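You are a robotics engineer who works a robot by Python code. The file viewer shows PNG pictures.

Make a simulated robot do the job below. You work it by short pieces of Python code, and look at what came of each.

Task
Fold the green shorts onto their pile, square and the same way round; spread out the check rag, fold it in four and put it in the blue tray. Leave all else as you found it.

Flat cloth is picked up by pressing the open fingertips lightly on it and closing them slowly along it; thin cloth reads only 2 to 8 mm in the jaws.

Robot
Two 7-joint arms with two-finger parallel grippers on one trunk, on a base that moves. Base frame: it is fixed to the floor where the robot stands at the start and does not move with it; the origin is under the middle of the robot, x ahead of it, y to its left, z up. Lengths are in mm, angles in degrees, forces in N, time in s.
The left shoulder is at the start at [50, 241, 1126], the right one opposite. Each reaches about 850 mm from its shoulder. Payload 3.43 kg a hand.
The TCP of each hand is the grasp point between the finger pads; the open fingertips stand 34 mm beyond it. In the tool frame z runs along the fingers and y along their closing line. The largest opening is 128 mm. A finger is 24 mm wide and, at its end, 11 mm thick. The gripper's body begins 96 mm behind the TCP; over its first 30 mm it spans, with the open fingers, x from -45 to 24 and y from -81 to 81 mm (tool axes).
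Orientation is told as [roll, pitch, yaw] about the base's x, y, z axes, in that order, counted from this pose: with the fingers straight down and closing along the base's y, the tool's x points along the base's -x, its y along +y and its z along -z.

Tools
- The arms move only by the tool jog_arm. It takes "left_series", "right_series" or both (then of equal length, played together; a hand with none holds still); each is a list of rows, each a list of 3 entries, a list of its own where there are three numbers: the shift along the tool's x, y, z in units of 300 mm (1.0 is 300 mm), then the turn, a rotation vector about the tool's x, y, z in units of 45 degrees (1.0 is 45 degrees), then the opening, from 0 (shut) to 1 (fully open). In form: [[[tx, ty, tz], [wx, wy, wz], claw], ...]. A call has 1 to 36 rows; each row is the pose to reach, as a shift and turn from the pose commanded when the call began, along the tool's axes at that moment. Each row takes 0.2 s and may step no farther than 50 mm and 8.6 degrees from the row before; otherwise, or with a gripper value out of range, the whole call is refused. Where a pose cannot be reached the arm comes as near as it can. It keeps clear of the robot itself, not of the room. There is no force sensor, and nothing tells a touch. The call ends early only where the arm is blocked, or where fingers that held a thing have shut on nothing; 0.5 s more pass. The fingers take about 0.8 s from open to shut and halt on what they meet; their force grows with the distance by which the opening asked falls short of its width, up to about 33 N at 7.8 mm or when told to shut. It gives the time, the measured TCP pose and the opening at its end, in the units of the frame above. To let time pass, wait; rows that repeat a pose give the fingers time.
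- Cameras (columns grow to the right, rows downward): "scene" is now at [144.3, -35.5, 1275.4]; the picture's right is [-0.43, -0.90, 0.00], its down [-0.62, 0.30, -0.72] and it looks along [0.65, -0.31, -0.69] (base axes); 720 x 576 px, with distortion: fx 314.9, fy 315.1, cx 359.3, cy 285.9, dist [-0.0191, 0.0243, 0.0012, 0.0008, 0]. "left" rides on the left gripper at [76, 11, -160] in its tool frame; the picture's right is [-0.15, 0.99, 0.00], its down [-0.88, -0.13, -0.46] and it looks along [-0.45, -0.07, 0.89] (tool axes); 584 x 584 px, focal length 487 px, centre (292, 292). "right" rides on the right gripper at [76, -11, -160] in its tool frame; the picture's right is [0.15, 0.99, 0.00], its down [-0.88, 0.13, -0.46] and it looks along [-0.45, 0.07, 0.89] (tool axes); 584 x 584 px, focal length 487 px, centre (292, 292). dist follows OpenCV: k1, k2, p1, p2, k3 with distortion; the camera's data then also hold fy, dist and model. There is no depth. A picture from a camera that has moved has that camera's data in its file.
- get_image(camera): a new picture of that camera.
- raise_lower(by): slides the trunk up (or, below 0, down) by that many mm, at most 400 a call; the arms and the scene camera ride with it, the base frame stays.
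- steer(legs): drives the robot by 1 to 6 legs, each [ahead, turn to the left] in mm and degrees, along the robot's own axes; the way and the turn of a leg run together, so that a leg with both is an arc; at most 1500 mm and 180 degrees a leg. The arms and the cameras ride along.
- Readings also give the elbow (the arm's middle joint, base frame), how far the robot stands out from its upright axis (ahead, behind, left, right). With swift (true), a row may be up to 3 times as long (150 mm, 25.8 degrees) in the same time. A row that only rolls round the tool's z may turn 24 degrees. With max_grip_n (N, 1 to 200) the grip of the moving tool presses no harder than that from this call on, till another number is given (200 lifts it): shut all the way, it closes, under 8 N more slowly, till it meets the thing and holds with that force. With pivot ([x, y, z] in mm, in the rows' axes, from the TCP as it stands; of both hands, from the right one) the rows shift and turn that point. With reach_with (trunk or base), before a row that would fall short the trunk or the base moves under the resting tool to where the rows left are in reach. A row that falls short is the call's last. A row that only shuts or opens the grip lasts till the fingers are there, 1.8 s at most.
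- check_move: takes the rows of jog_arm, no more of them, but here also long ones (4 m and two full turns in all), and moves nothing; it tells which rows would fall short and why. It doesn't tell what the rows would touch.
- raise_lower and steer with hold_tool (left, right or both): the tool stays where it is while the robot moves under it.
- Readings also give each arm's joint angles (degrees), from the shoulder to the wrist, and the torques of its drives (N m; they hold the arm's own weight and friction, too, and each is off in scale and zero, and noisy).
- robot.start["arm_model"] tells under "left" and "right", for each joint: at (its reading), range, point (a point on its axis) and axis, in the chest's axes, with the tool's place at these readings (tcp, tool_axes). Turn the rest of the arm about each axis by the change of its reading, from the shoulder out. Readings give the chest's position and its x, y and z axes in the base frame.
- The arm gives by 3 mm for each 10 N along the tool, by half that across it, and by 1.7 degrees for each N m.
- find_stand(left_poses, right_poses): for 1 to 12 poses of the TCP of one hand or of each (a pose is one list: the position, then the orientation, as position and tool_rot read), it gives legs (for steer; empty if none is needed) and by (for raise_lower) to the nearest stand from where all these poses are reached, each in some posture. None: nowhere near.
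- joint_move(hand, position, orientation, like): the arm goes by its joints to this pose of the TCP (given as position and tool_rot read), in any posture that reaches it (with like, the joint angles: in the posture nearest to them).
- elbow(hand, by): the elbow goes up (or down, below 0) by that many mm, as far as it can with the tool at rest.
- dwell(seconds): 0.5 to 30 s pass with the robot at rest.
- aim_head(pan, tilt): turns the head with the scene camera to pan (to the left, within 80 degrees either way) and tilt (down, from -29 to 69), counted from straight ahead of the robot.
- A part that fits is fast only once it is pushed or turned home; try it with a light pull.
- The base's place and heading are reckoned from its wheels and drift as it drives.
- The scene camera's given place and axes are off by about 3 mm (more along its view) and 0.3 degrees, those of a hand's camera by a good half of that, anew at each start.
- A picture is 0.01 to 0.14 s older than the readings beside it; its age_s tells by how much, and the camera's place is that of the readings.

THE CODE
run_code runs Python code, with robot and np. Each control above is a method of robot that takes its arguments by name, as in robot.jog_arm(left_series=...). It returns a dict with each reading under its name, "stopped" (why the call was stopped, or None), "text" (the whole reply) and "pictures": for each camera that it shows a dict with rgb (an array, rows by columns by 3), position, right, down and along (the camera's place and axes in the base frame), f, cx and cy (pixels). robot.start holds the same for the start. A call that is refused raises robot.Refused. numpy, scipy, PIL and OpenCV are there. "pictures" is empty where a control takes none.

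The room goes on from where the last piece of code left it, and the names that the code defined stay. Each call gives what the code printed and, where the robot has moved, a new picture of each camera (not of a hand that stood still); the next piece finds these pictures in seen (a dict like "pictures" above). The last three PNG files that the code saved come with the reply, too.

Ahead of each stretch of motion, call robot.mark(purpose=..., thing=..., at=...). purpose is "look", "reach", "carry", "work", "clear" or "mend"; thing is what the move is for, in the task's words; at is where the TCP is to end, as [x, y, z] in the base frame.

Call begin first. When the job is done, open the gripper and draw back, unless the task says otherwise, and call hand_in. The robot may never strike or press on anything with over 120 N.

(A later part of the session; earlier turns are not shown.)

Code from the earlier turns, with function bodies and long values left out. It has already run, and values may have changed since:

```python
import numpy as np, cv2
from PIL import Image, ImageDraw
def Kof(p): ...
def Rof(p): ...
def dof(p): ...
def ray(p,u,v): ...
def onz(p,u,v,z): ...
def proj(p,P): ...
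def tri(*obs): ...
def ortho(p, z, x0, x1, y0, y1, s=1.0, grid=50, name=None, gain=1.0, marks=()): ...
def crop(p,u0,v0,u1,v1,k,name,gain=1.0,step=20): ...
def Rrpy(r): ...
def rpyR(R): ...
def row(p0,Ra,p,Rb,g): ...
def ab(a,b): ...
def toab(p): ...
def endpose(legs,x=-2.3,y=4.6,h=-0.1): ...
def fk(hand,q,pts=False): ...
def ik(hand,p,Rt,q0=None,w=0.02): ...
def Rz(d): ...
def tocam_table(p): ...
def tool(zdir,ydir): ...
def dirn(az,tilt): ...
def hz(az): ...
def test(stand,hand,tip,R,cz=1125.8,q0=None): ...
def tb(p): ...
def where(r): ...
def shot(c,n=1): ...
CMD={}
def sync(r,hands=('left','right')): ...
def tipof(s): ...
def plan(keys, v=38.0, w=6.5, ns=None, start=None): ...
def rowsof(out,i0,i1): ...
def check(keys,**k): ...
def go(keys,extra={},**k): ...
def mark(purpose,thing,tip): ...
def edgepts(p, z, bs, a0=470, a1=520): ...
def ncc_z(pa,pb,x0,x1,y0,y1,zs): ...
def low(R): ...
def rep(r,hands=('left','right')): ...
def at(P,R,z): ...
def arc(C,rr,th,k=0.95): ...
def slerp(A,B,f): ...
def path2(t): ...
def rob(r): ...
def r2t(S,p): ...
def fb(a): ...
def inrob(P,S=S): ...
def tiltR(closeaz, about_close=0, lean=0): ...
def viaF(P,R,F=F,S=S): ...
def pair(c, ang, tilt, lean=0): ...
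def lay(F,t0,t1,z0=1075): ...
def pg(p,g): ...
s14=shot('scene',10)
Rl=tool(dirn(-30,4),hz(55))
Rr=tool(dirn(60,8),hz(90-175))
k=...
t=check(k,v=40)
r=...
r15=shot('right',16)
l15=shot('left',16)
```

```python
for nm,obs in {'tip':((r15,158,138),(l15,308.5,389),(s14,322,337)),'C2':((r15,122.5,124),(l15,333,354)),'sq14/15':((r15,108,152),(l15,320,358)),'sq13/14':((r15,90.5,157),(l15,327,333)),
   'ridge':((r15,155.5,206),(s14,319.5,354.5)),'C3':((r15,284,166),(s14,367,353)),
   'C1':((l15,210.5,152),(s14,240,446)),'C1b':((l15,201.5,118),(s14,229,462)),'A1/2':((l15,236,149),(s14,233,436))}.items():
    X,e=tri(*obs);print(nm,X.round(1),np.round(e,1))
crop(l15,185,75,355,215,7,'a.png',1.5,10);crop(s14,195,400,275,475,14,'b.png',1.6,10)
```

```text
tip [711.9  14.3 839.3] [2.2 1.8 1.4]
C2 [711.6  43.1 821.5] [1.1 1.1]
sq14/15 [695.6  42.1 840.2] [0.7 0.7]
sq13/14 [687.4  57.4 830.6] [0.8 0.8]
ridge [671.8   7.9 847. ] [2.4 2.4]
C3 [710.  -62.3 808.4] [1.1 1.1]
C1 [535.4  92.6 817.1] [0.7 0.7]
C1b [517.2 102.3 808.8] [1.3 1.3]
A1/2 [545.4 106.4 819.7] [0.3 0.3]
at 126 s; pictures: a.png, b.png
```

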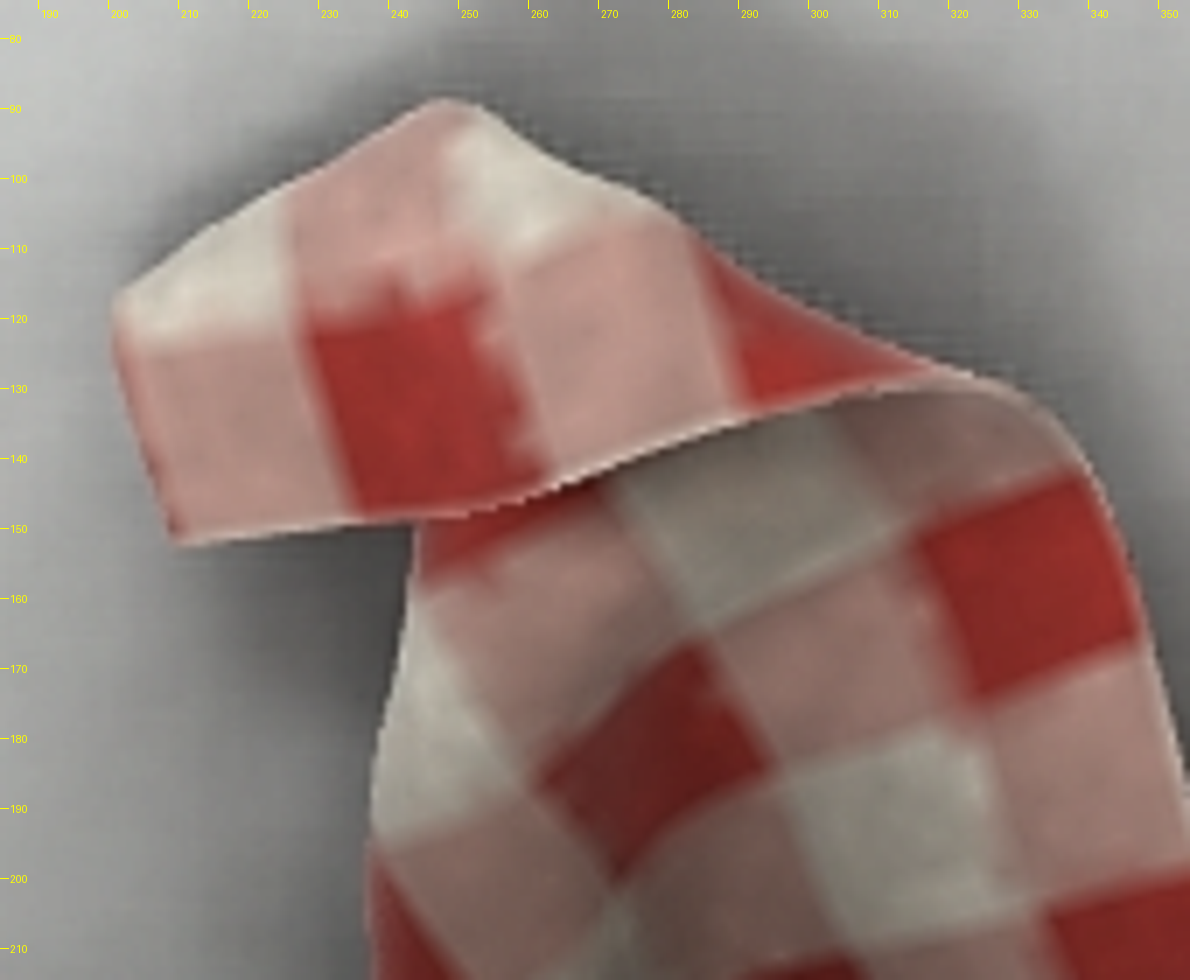

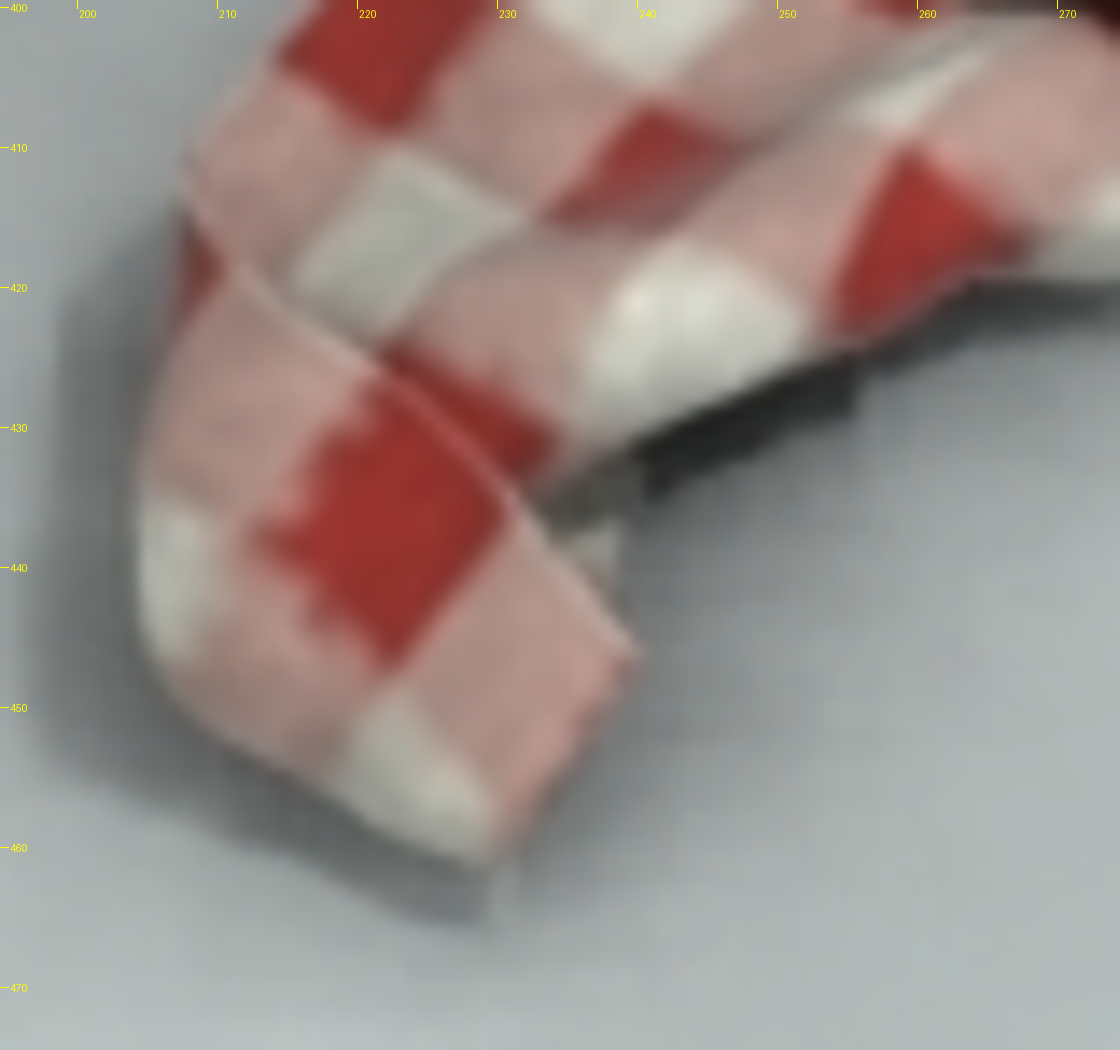

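```python
for nm,obs in {'loop a':((r15,166,186.5),(s14,326.5,350)),'loop b':((r15,194,191.5),(s14,336,353)),'loop c':((r15,172,170),(s14,327,347.5))}.items():
    X,e=tri(*obs);print(nm,X.round(1),np.round(e,1))
RA=tool([0,0,-1],hz(143));GA=np.array([525.4,107.6,803.])
zr=dirn(100,52);RB=tool(zr,[0.1,-0.6,-0.79]);GB=np.array([704,31,831.])
k={'left':[(GA+[10,5,75],slerp(CMD['left'][1],RA,.8),60),(GA+[0,0,40],RA,44)],'right':[(GB-95*zr+[0,0,12],slerp(CMD['right'][1],RB,.8),50),(GB-50*zr,RB,34)]}
t=check({'left':k['left']+[(GA,RA,44)],'right':k['right']+[(GB,RB,34)]},w=7.5)
if 'every row' in t:
    mark("reach","check rag, two neighbouring corners",GA+[0,0,34])
    r=go(k,w=7.5);where(r)
    l16=shot('left',6);r16=shot('right',6)
    def drawtip(p,tip,R,g,name,box,kk=4,gain=1.4):
        crop(p,*box,kk,name,gain);I=Image.open(name);D=ImageDraw.Draw(I)
        for sg in(-1,1):
            P=[np.array(tip)+sg*R[:,1]*yy+R[:,0]*xx for xx,yy in((-12,g/2),(12,g/2),(12,g/2+11),(-12,g/2+11),(-12,g/2))]
            uv=(proj(p,P)-box[:2]+.5)*kk;D.line([tuple(x) for x in uv],fill=(0,255,0),width=2)
        I.save(name)
    drawtip(l16,GA,RA,44,'a.png',(160,100,440,360));drawtip(r16,GB,RB,34,'b.png',(160,100,440,360))
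```

```text
loop a [684.5   1.9 843.2] [0. 0.]
loop b [684.6 -13.8 837.3] [0.5 0.5]
loop c [693.8   2.8 835.9] [0.8 0.8]
14 rows: left hand would fall short: row 11, 12, 13 (row 11: joint 4 at its end (1 is at the shoulder); short by 13.0 mm and 7.0 degrees; the last pose is in reach with the trunk moved by 50.0 mm; with reach_with the robot looks for a place from which the rows are in reach)
at 126 s; pictures: scene
```

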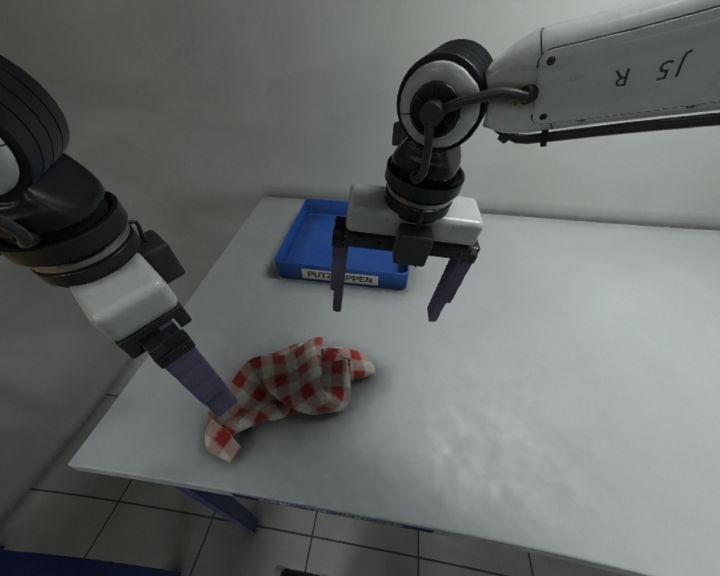

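```python
RA=tiltR(143,12);GA=np.array([525.4,107.6,804.5])
zr=dirn(130,52);RB=tool(zr,-np.array([0.62*np.cos(np.radians(130)),0.62*np.sin(np.radians(130)),0.79]));GB=np.array([699.5,32.5,831.])
k={'left':[(GA+[18,12,80],slerp(CMD['left'][1],RA,.8),60),(GA-40*RA[:,2],RA,44)],'right':[(GB-95*zr+[0,0,12],slerp(CMD['right'][1],RB,.8),50),(GB-50*zr,RB,32)]}
t=check({'left':k['left']+[(GA,RA,44)],'right':k['right']+[(GB,RB,32)]},w=7.5)
def drawtip(p,tip,R,g,name,box,kk=4,gain=1.4):
    crop(p,*box,kk,name,gain);I=Image.open(name);D=ImageDraw.Draw(I)
    for sg in(-1,1):
        P=[np.array(tip)+sg*R[:,1]*yy+R[:,0]*xx for xx,yy in((-12,g/2),(12,g/2),(12,g/2+11),(-12,g/2+11),(-12,g/2))]
        uv=(proj(p,P)-box[:2]+.5)*kk;D.line([tuple(x) for x in uv],fill=(0,255,0),width=2)
    I.save(name)
if 'every row' in t:
    mark("reach","check rag, two neighbouring corners",GA+[0,0,34])
    r=go(k,w=7.5);where(r)
    l16=shot('left',6);r16=shot('right',6)
    drawtip(l16,GA,RA,44,'a.png',(160,100,440,360));drawtip(r16,GB,RB,32,'b.png',(160,60,440,320))
```

```text
14 rows: every row is in reach
robot a,b,heading [260. -97.] -0.7 stopped None chest z 1125.6
left tcp [533.9 120.  877.1] tip [529.6 114.3 843.9] z [-0.13 -0.17 -0.98] y [-0.8  0.6  0. ] w 43.8 q [ 116.   68. -123.  138.  -79.   71.  -62.] tq [6.62, -2.18, 4.45, -0.22, 0.34, -0.13, -0.07]
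right tcp [741.2 -18.1 882.1] tip [724.    2.4 861.2] z [-0.51  0.6  -0.62] y [ 0.4  -0.47 -0.79] w 32.3 q [ 80.   0. -92.  37. -42.  87.  -9.] tq [16.75, -0.46, 4.31, 0.78, 0.9, -0.01, 0.02]
at 129 s; pictures: scene, right, left, a.png, b.png
```

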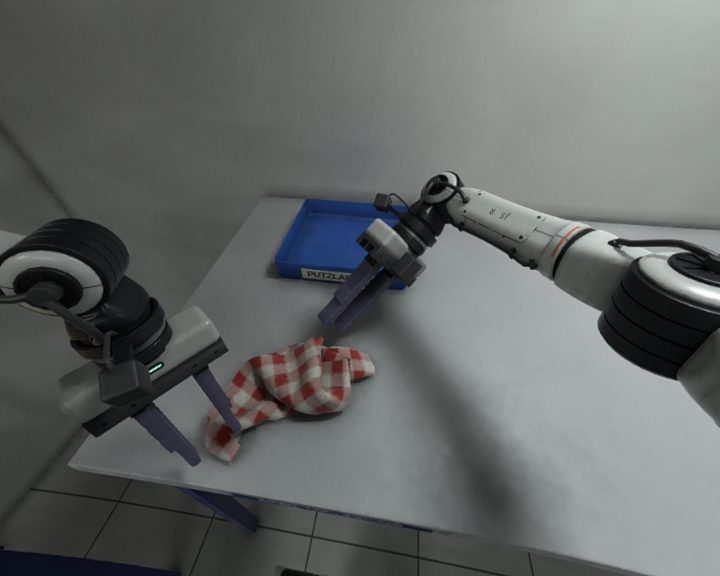

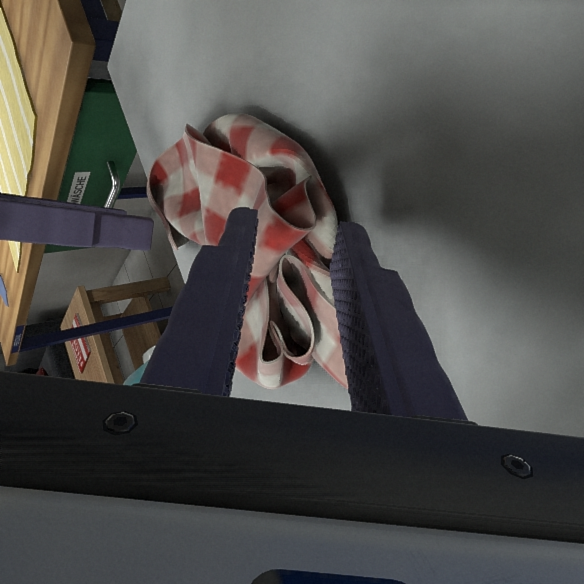

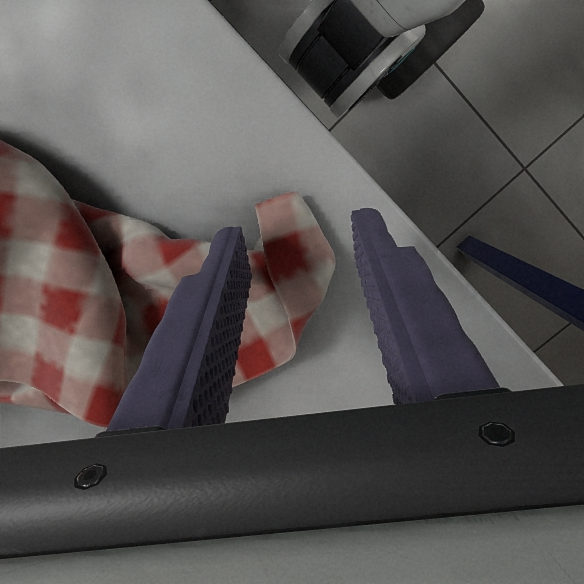

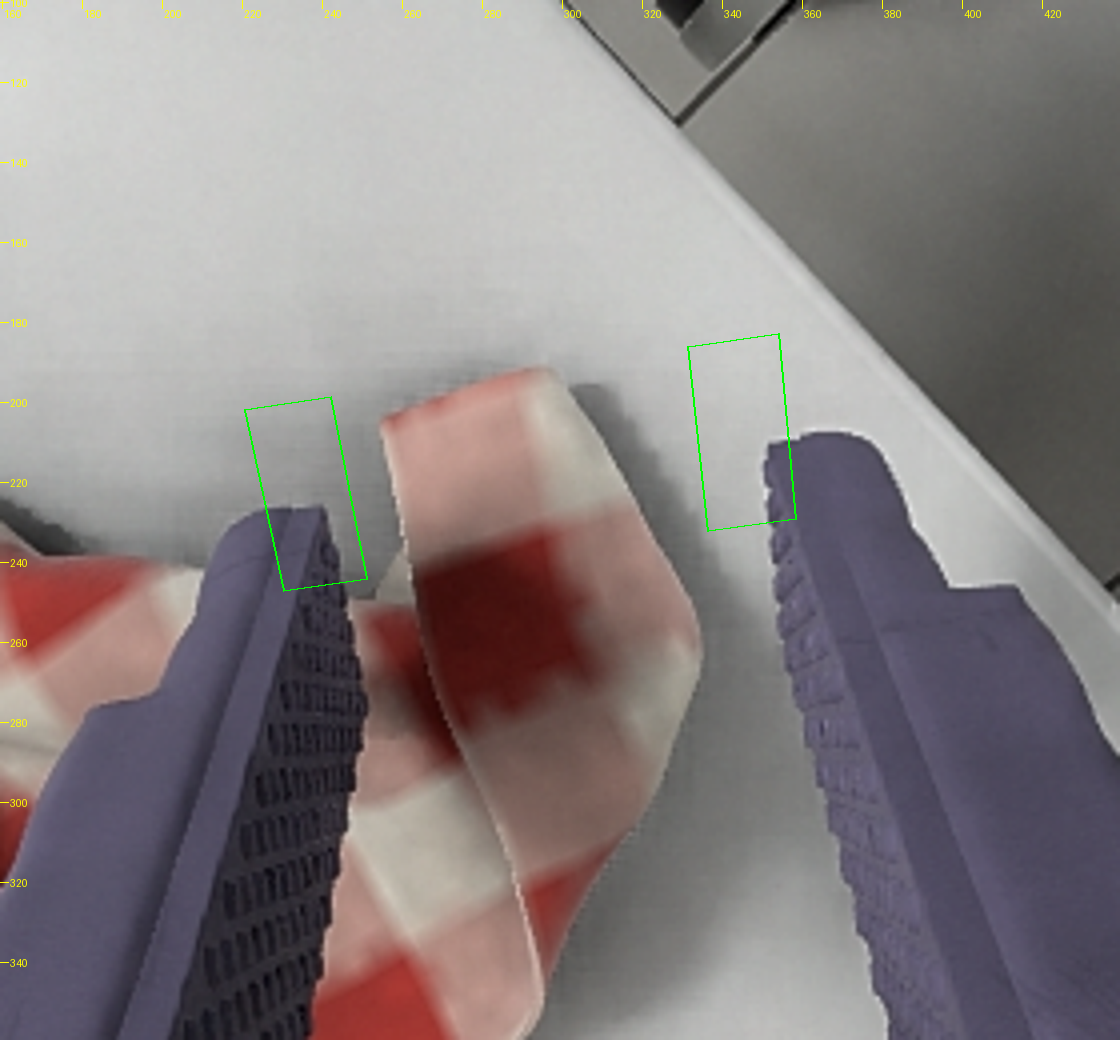

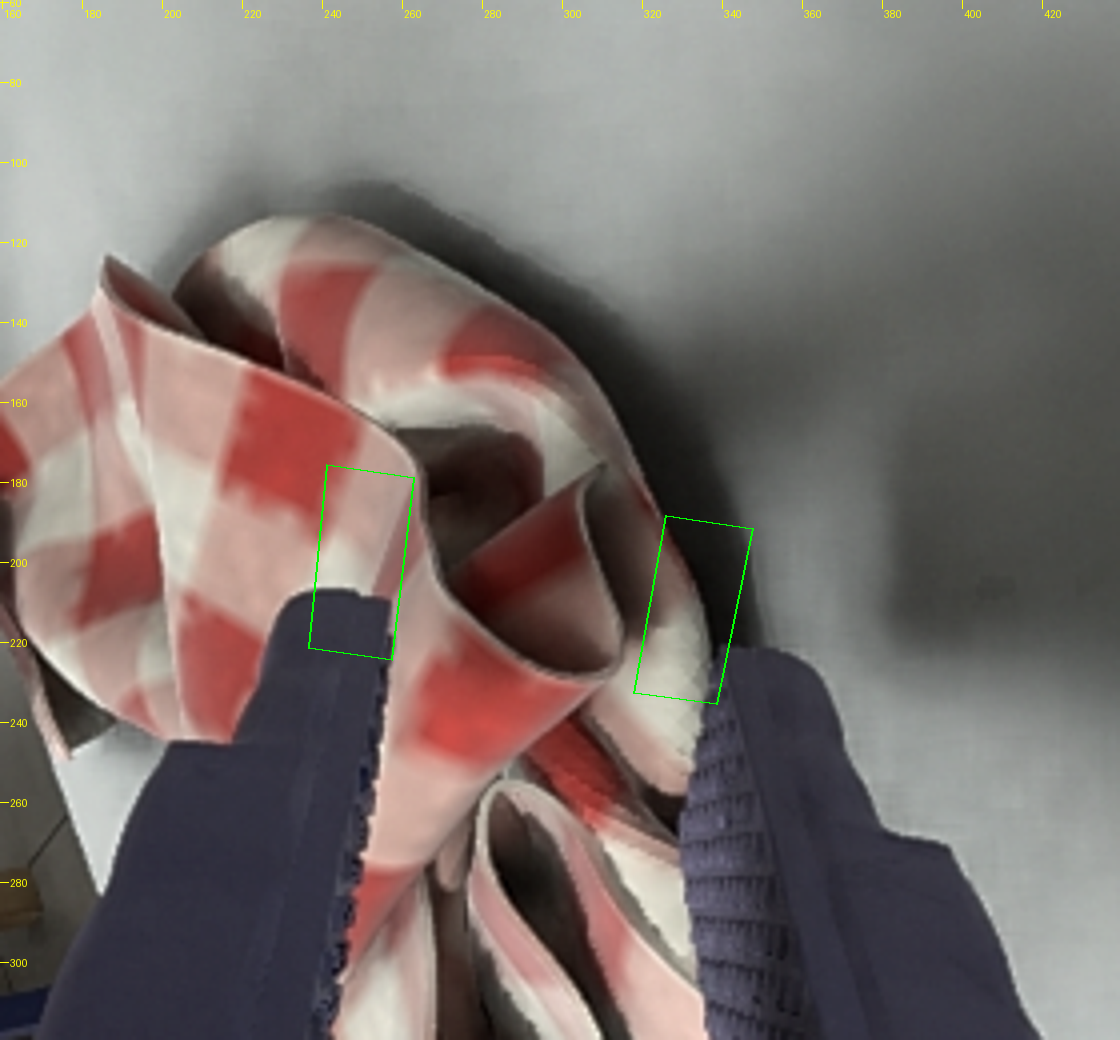

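```python
GB2=GB-1.5*RB[:,1]-2*zr
r=go({'left':[(GA,RA,44)],'right':[(GB2,RB,32)]},ns=[4]);rep(r)
r=go({'left':[(GA+[0,0,-0.5],RA,0),(None,None,0)],'right':[(GB2,RB,0),(None,None,0)]},ns=[6,2]);rep(r)
if r['stopped']:
    r=go({'left':[(None,None,0),(None,None,0)],'right':[(None,None,0),(None,None,0)]},ns=[1,2]);rep(r)
l17=shot('left',3);r17=shot('right',3);crop(l17,160,100,440,360,4,'a.png',1.4);crop(r17,160,60,440,320,4,'b.png',1.4)
```

```text
left cmd low z 802.0 meas-cmd [-0.   0.   0.6] w 43.8 tq [6.37, -0.74, 4.32, 0.48, 0.23, -0.06, -0.03]
  right cmd low z 833.4 meas-cmd [-0.  -0.2 -0. ] w 32.3 tq [15.36, -1.87, 4.8, 0.55, 0.87, -0.05, -0.06]
  left cmd low z 801.5 meas-cmd [-0.  -0.4  0.8] w 2.6 tq [6.09, -1.22, 3.83, 0.44, 0.12, -0.04, 0.0]
  right cmd low z 833.4 meas-cmd [-0.5 -0.1  0.4] w 2.6 tq [15.68, -1.09, 4.9, 0.7, 0.96, 0.04, -0.02]
at 133 s; pictures: scene, right, left, a.png, b.png
```

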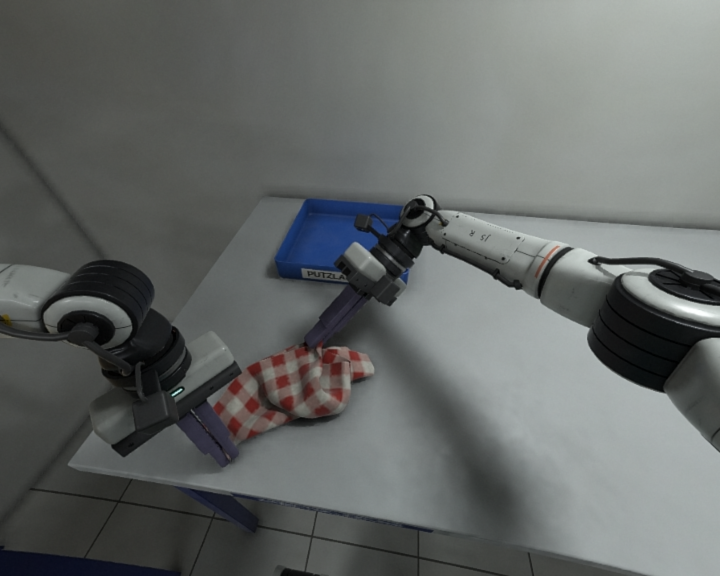

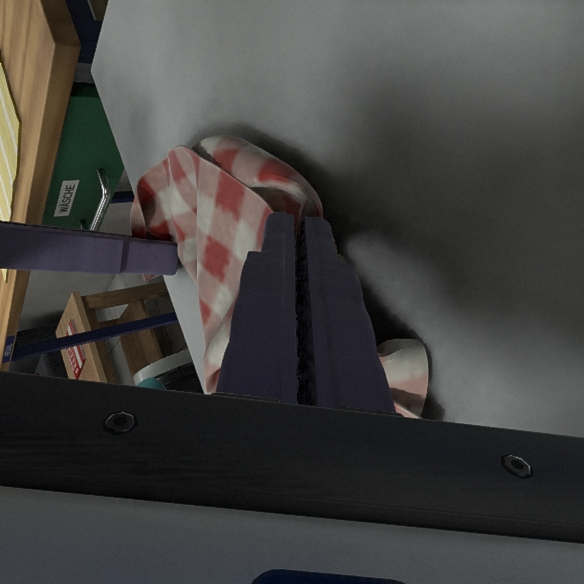

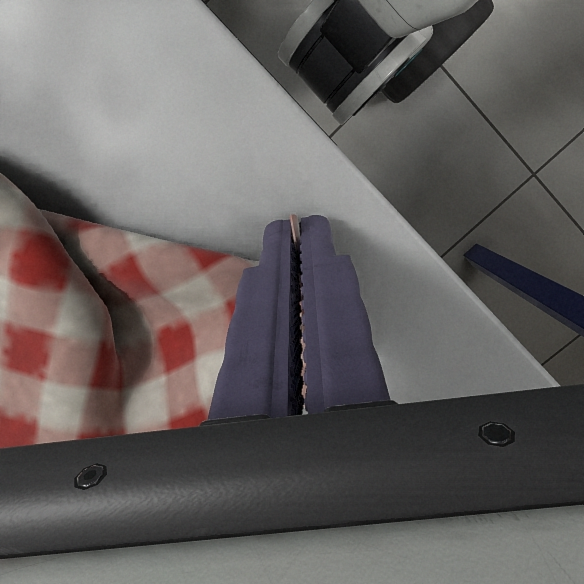

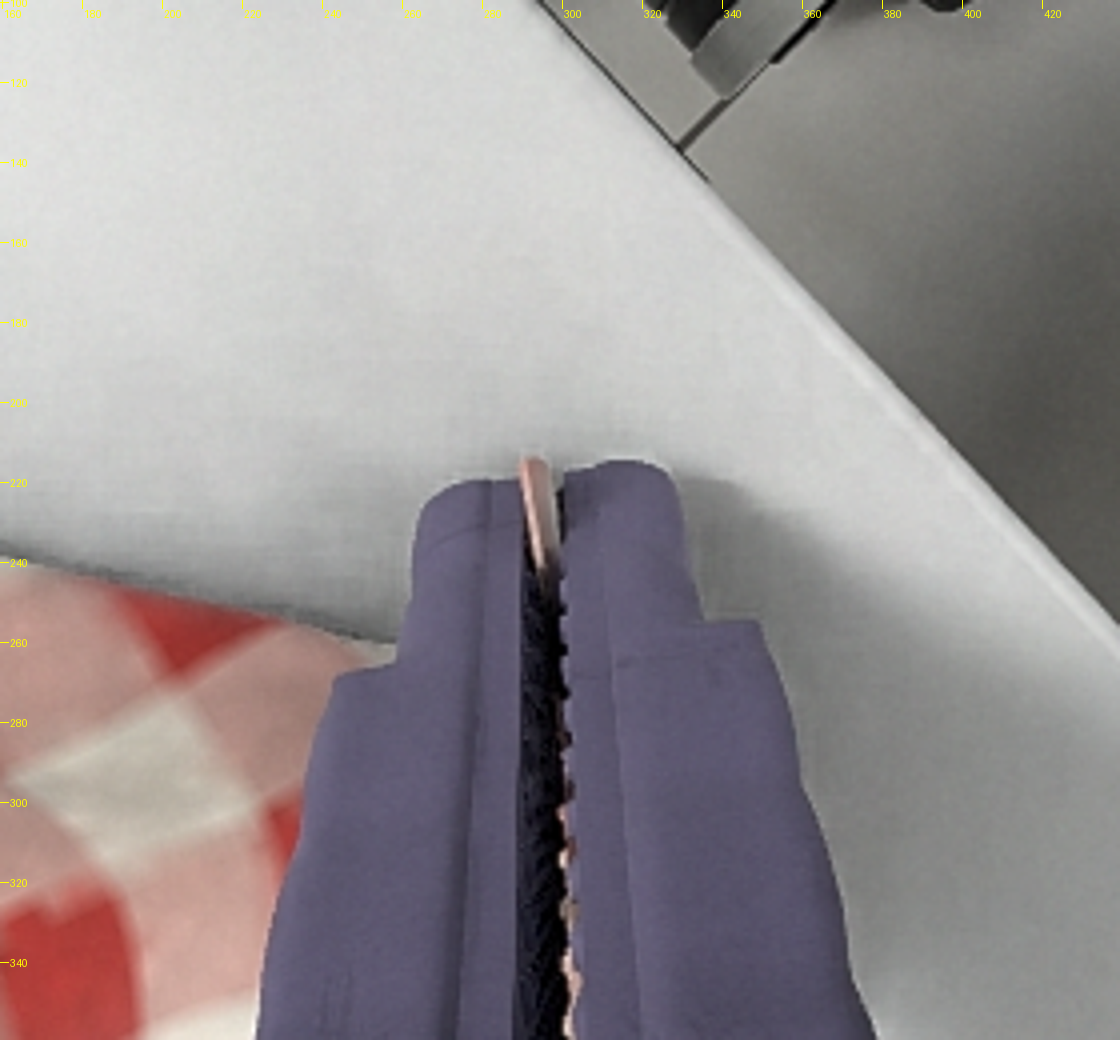

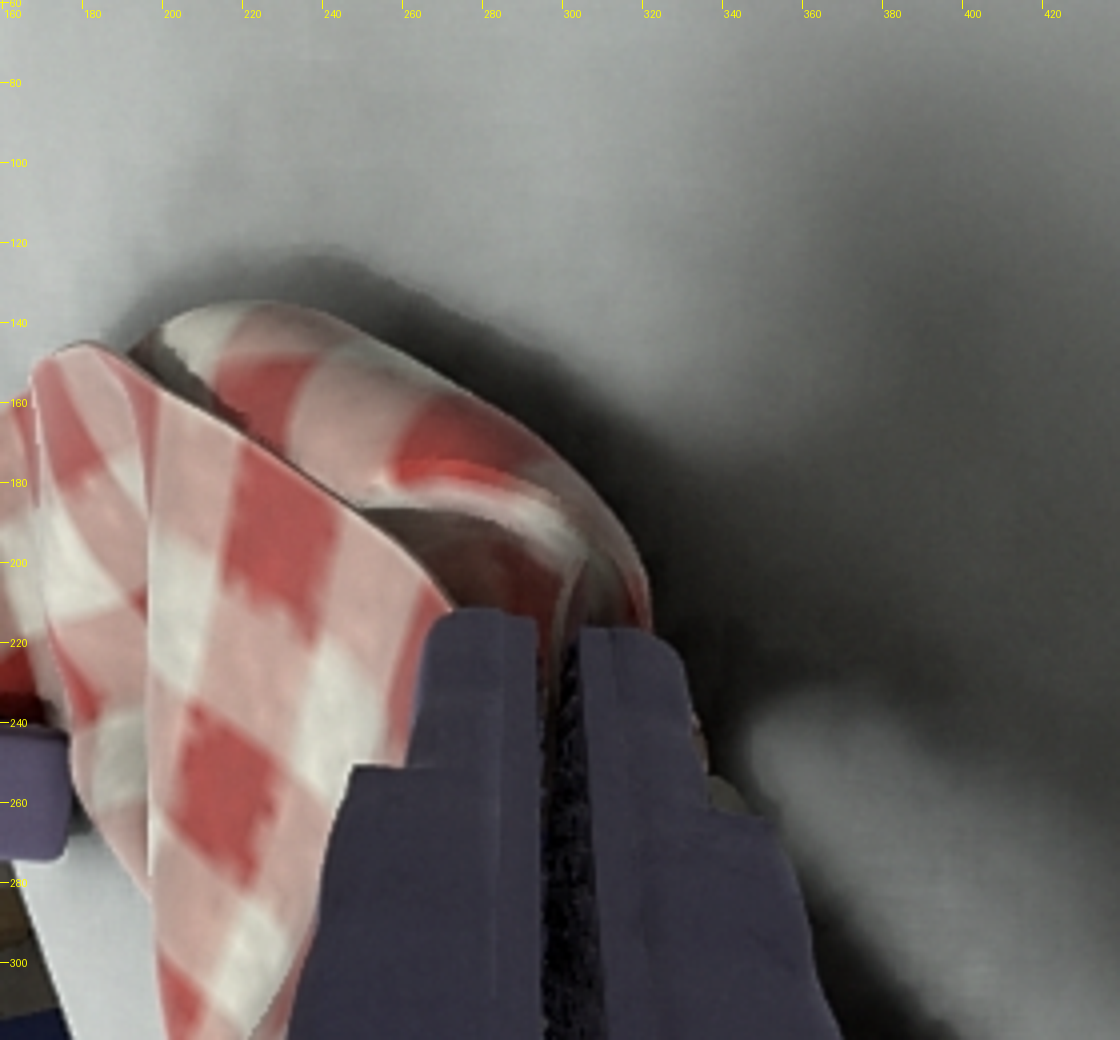

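```python
def toolx(z,x):
    z=np.array(z,float);z/=np.linalg.norm(z);x=np.array(x,float);x-=z*(x@z);x/=np.linalg.norm(x);return np.stack([x,np.cross(z,x),z],1)
RLh=toolx([0.66,-0.35,-0.66],[-0.1,0.8,-0.5]);RRh=toolx([0.5,0.62,-0.6],[0.3,0.5,0.8])
RLf=toolx([0,-0.3,-0.95],[-0.6,0.8,-0.25]);RRf=toolx([-0.15,0.72,-0.66],[-0.8,0.33,0.5])
kl=[([545,108,870],slerp(RA,RLh,.15),0),([620,70,1020],slerp(RA,RLh,.5),0),([740,-80,1170],slerp(RA,RLh,.85),0),([890,-170,1215],RLh,0)]
kr=[([700,5,895],slerp(RB,RRh,.15),0),([700,-150,1030],slerp(RB,RRh,.5),0),([760,-345,1170],slerp(RB,RRh,.85),0),([890,-440,1215],RRh,0)]
ll=[([880,-170,1150],RLh,0),([720,-170,980],slerp(RLh,RLf,.5),0),([540,-170,825],RLf,0)]
lr=[([880,-440,1150],RRh,0),([720,-440,980],slerp(RRh,RRf,.5),0),([540,-440,835],RRf,0)]
t=check({'left':kl+ll,'right':kr+lr},v=36)
o=plan({'left':kl,'right':kr},v=36);print([round(np.linalg.norm(a[0]+34*a[1][:,2]-b[0]-34*b[1][:,2])) for a,b in zip(o['left'],o['right'])])
```

```text
38 rows: left hand would fall short: row 21, 22, 23, 24, 25 (row 21: joint 7 at its end (1 is at the shoulder); short by 32.0 mm and 4.0 degrees; another posture of the arm reaches the last pose; with reach_with the robot looks for a place from which the rows are in reach)
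[190, 189, 188, 188, 191, 195, 201, 209, 219, 228, 238, 246, 253, 257, 260, 262, 264, 266, 268, 269, 270, 271, 270]
at 133 s; pictures: scene
```

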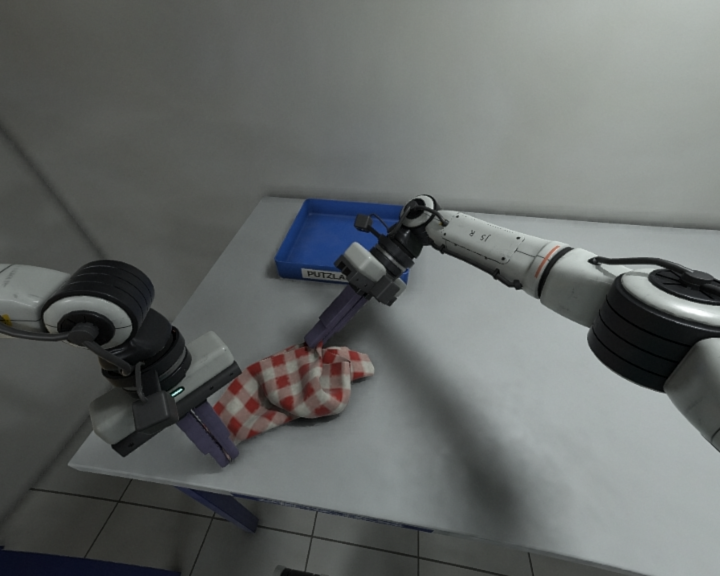

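```python
RLh=toolx([0.62,-0.45,-0.64],[-0.4,0.5,-0.75])
kl=[([545,108,870],slerp(RA,RLh,.15),0),([620,60,1020],slerp(RA,RLh,.5),0),([740,-95,1170],slerp(RA,RLh,.85),0),([890,-180,1215],RLh,0)]
kr=[([700,5,895],slerp(RB,RRh,.15),0),([700,-145,1030],slerp(RB,RRh,.5),0),([760,-335,1170],slerp(RB,RRh,.85),0),([890,-425,1215],RRh,0)]
ll=[([880,-170,1150],RLh,0),([720,-170,980],slerp(RLh,RLf,.5),0),([540,-170,825],RLf,0)]
t=check({'left':kl+ll,'right':kr+lr},v=36)
if 'every row' in t:
    mark("work","check rag, spread out",[870,-165,1237])
    r=go({'left':kl,'right':kr},v=34);where(r)
    s18=shot('scene',1);Image.fromarray(s18['rgb']).resize((1440,1152),Image.LANCZOS).save('a.png')
```

```text
35 rows: every row is in reach
robot a,b,heading [260. -97.] -0.7 stopped None chest z 1126.0
left tcp [ 867.1 -166.8 1237.7] tip [ 888.2 -182.3 1216. ] z [ 0.62 -0.46 -0.64] y [0.67 0.73 0.13] w 2.6 q [ 122.   11.  -89.   68.  -84.   62. -162.] tq [13.38, 4.74, 4.0, -3.61, -1.0, -0.31, 0.05]
right tcp [ 872.1 -444.8 1236.5] tip [ 889.1 -423.6 1216.1] z [ 0.5   0.62 -0.6 ] y [ 0.81 -0.58  0.07] w 2.6 q [114.  49. -78.  48. -59.  86. -47.] tq [13.2, -2.1, 4.19, -0.63, -0.32, -0.75, -0.08]
at 138 s; pictures: scene, right, left, a.png
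```

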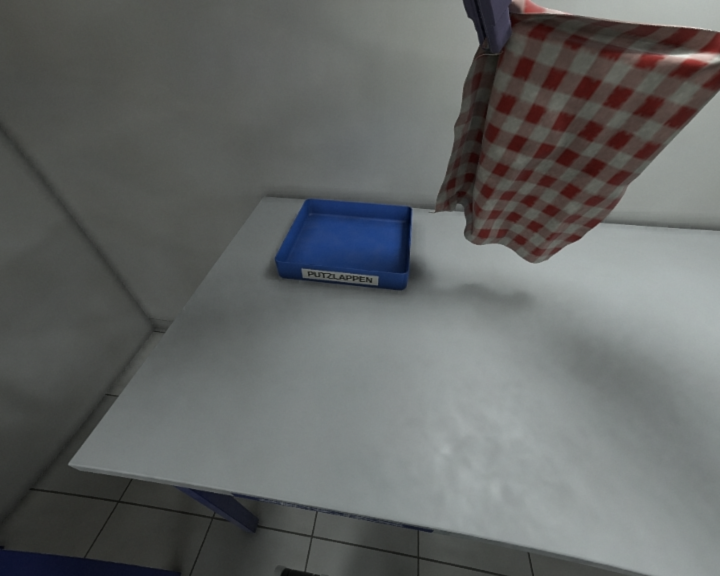

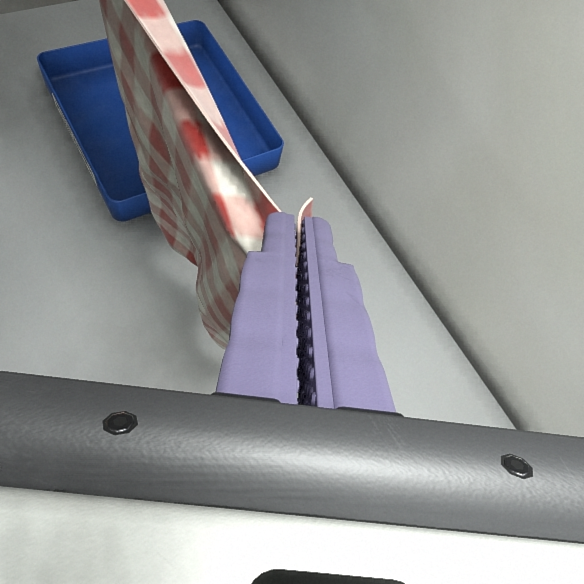

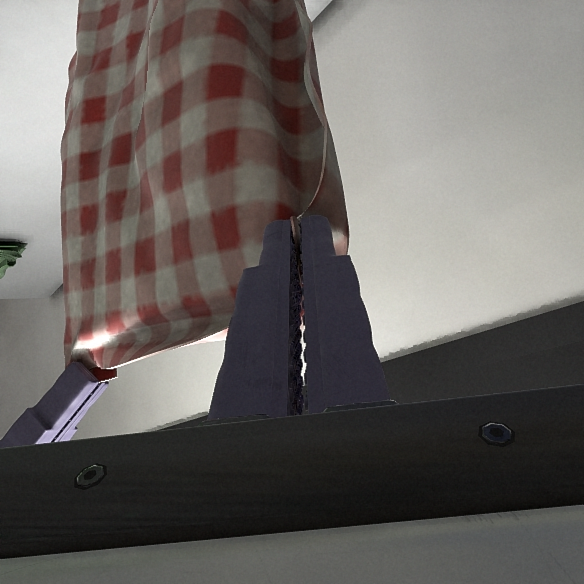

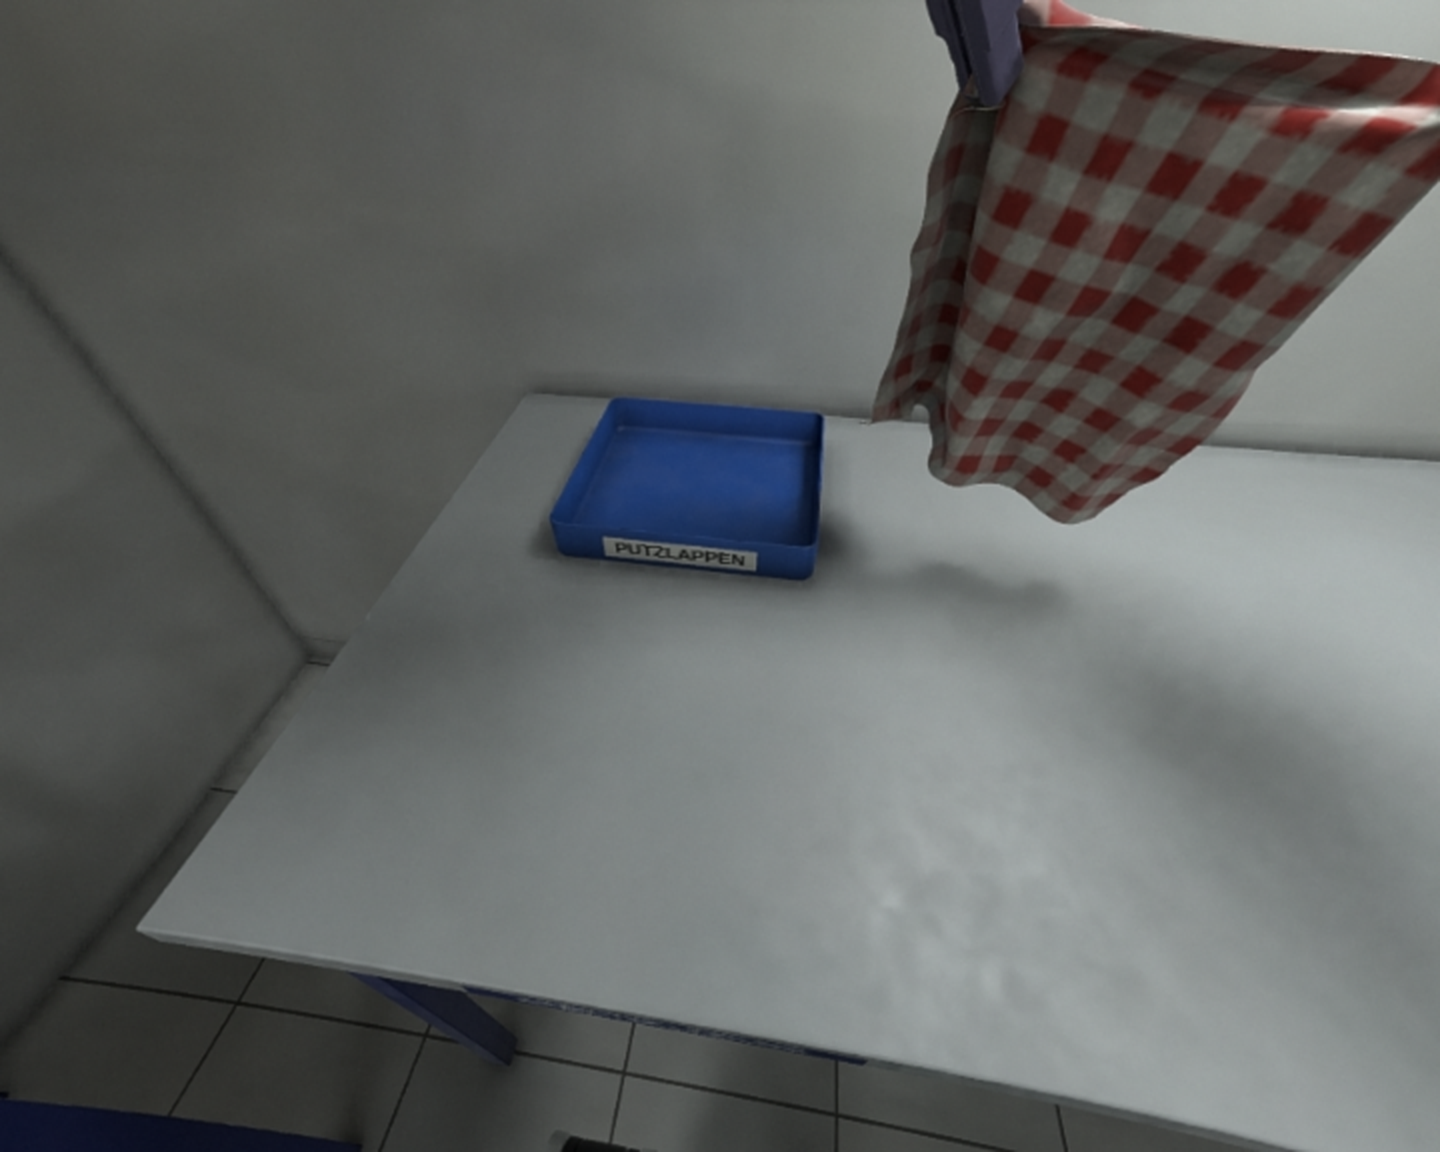

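```python
mark("look","check rag",[867,-167,1238])
r=robot.aim_head(pan=-20,tilt=47)
s18=shot('scene',3);l18=shot('left',1);r18=shot('right',1);Image.fromarray(np.clip(s18['rgb'][:400,150:650]*1.5,0,255).astype(np.uint8)).resize((1400,1120),Image.LANCZOS).save('a.png')
Image.fromarray(np.clip(l18['rgb'][:450,:400]*1.6,0,255).astype(np.uint8)).resize((1000,1125),Image.LANCZOS).save('b.png')
```

```text
at 139 s; pictures: scene, a.png, b.png
```

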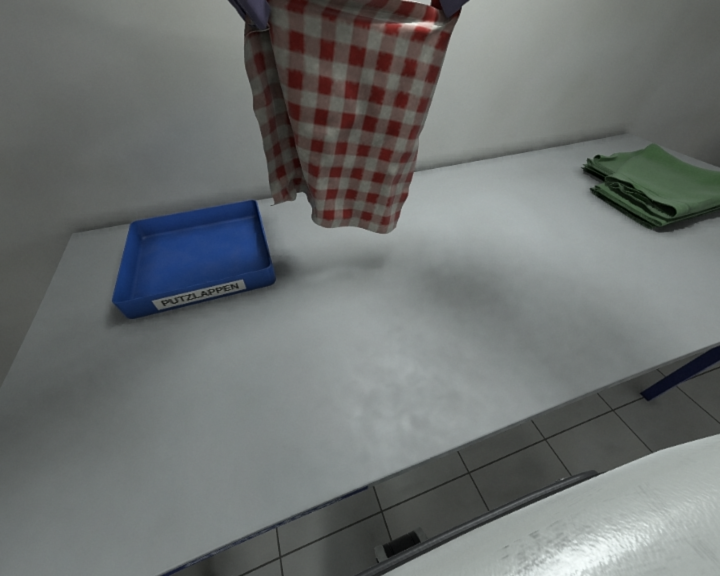

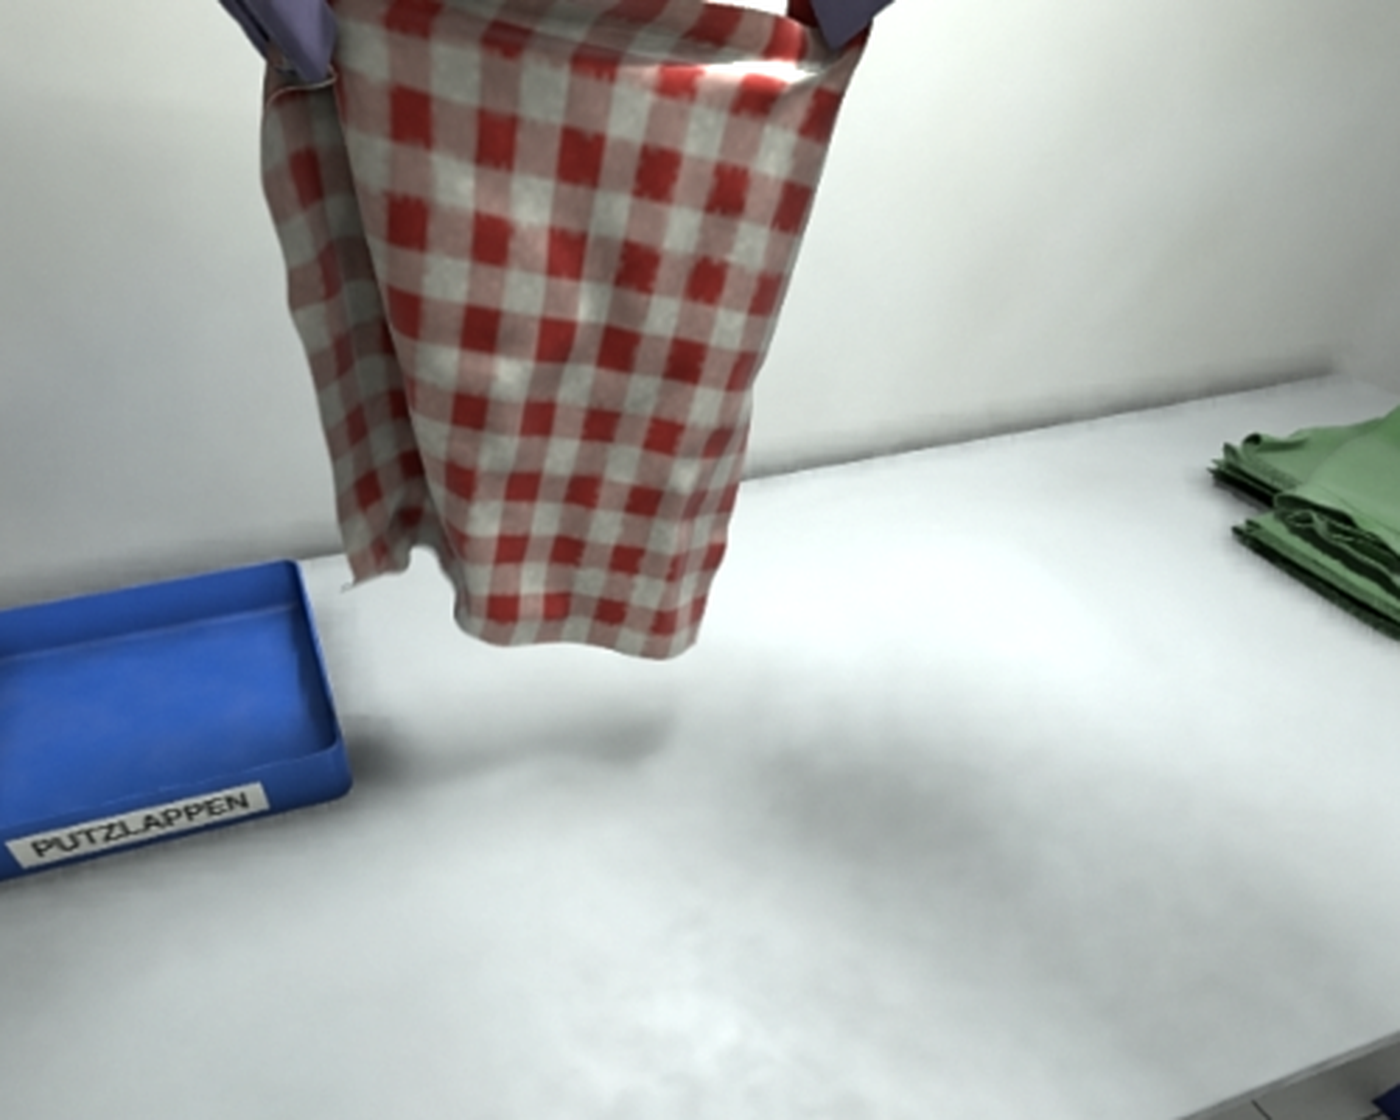

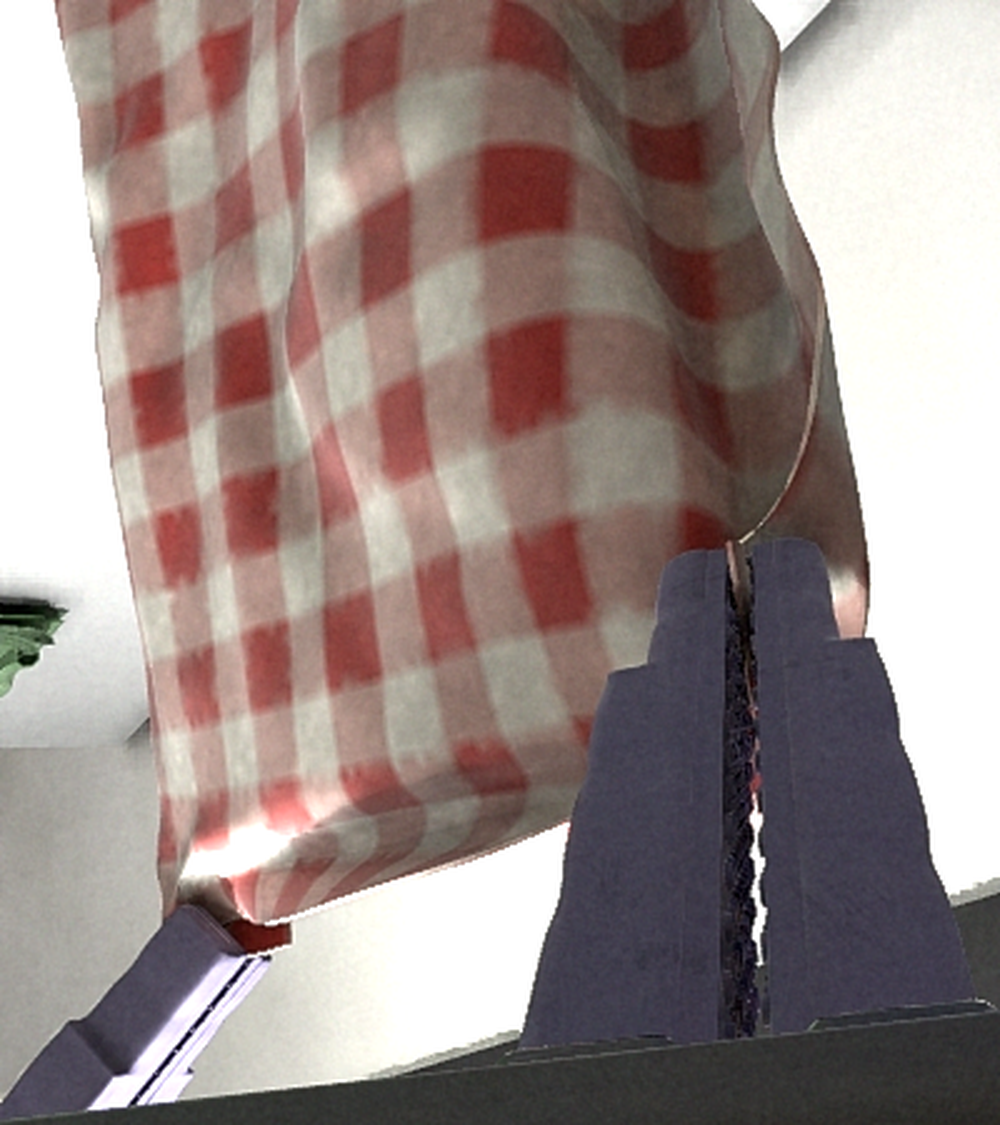

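```python
o,dd=ray(s18,350,227);print((o+dd*(885-o[0])/dd[0]).round())
RLf=toolx([0,-0.3,-0.95],[-0.3,0.92,-0.28])
ll=[([893,-182,1160],RLh,0),([850,-181,1110],slerp(RLh,RLf,.12),0),([720,-178,985],slerp(RLh,RLf,.5),0),([590,-175,860],slerp(RLh,RLf,.9),0),([545,-174,822],RLf,0)]
lr=[([893,-424,1160],RRh,0),([850,-424,1110],slerp(RRh,RRf,.12),0),([720,-425,987],slerp(RRh,RRf,.5),0),([590,-426,866],slerp(RRh,RRf,.9),0),([545,-426,828],RRf,0)]
t=check({'left':ll,'right':lr},v=34)
if 'every row' in t:
    mark("work","check rag, spread out",[545,-164,854])
    r=go({'left':ll,'right':lr},v=34);where(r);rep(r)
    s19=shot('scene',3);ortho(s19,803,460,960,-600,-60,2,50,'a.png',1.4)
```

```text
[ 885. -287.  896.]
16 rows: every row is in reach
robot a,b,heading [260. -97.] -0.7 stopped None chest z 1125.9
left tcp [ 545.3 -163.8  854.8] tip [ 545.2 -174.1  822.4] z [-0.   -0.3  -0.95] y [ 0.95  0.28 -0.09] w 2.6 q [ 101.   12. -108.  121.  -95.   54. -142.] tq [9.62, 1.31, 6.06, -0.45, 0.05, -0.36, -0.11]
right tcp [ 550.  -450.5  850.4] tip [ 545.  -425.6  827.8] z [-0.15  0.73 -0.66] y [0.59 0.61 0.54] w 2.6 q [  65.   93.  -88.  102.  -44.   76. -154.] tq [5.71, 4.44, 6.11, 0.31, 0.78, 0.34, 0.03]
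  left cmd low z 818.6 meas-cmd [ 0.2 -0.1  0.4] w 2.6 tq [9.62, 1.31, 6.06, -0.45, 0.05, -0.36, -0.11]
  right cmd low z 821.8 meas-cmd [-0.   0.4 -0.2] w 2.6 tq [5.71, 4.44, 6.11, 0.31, 0.78, 0.34, 0.03]
at 146 s; pictures: scene, right, left, a.png
```

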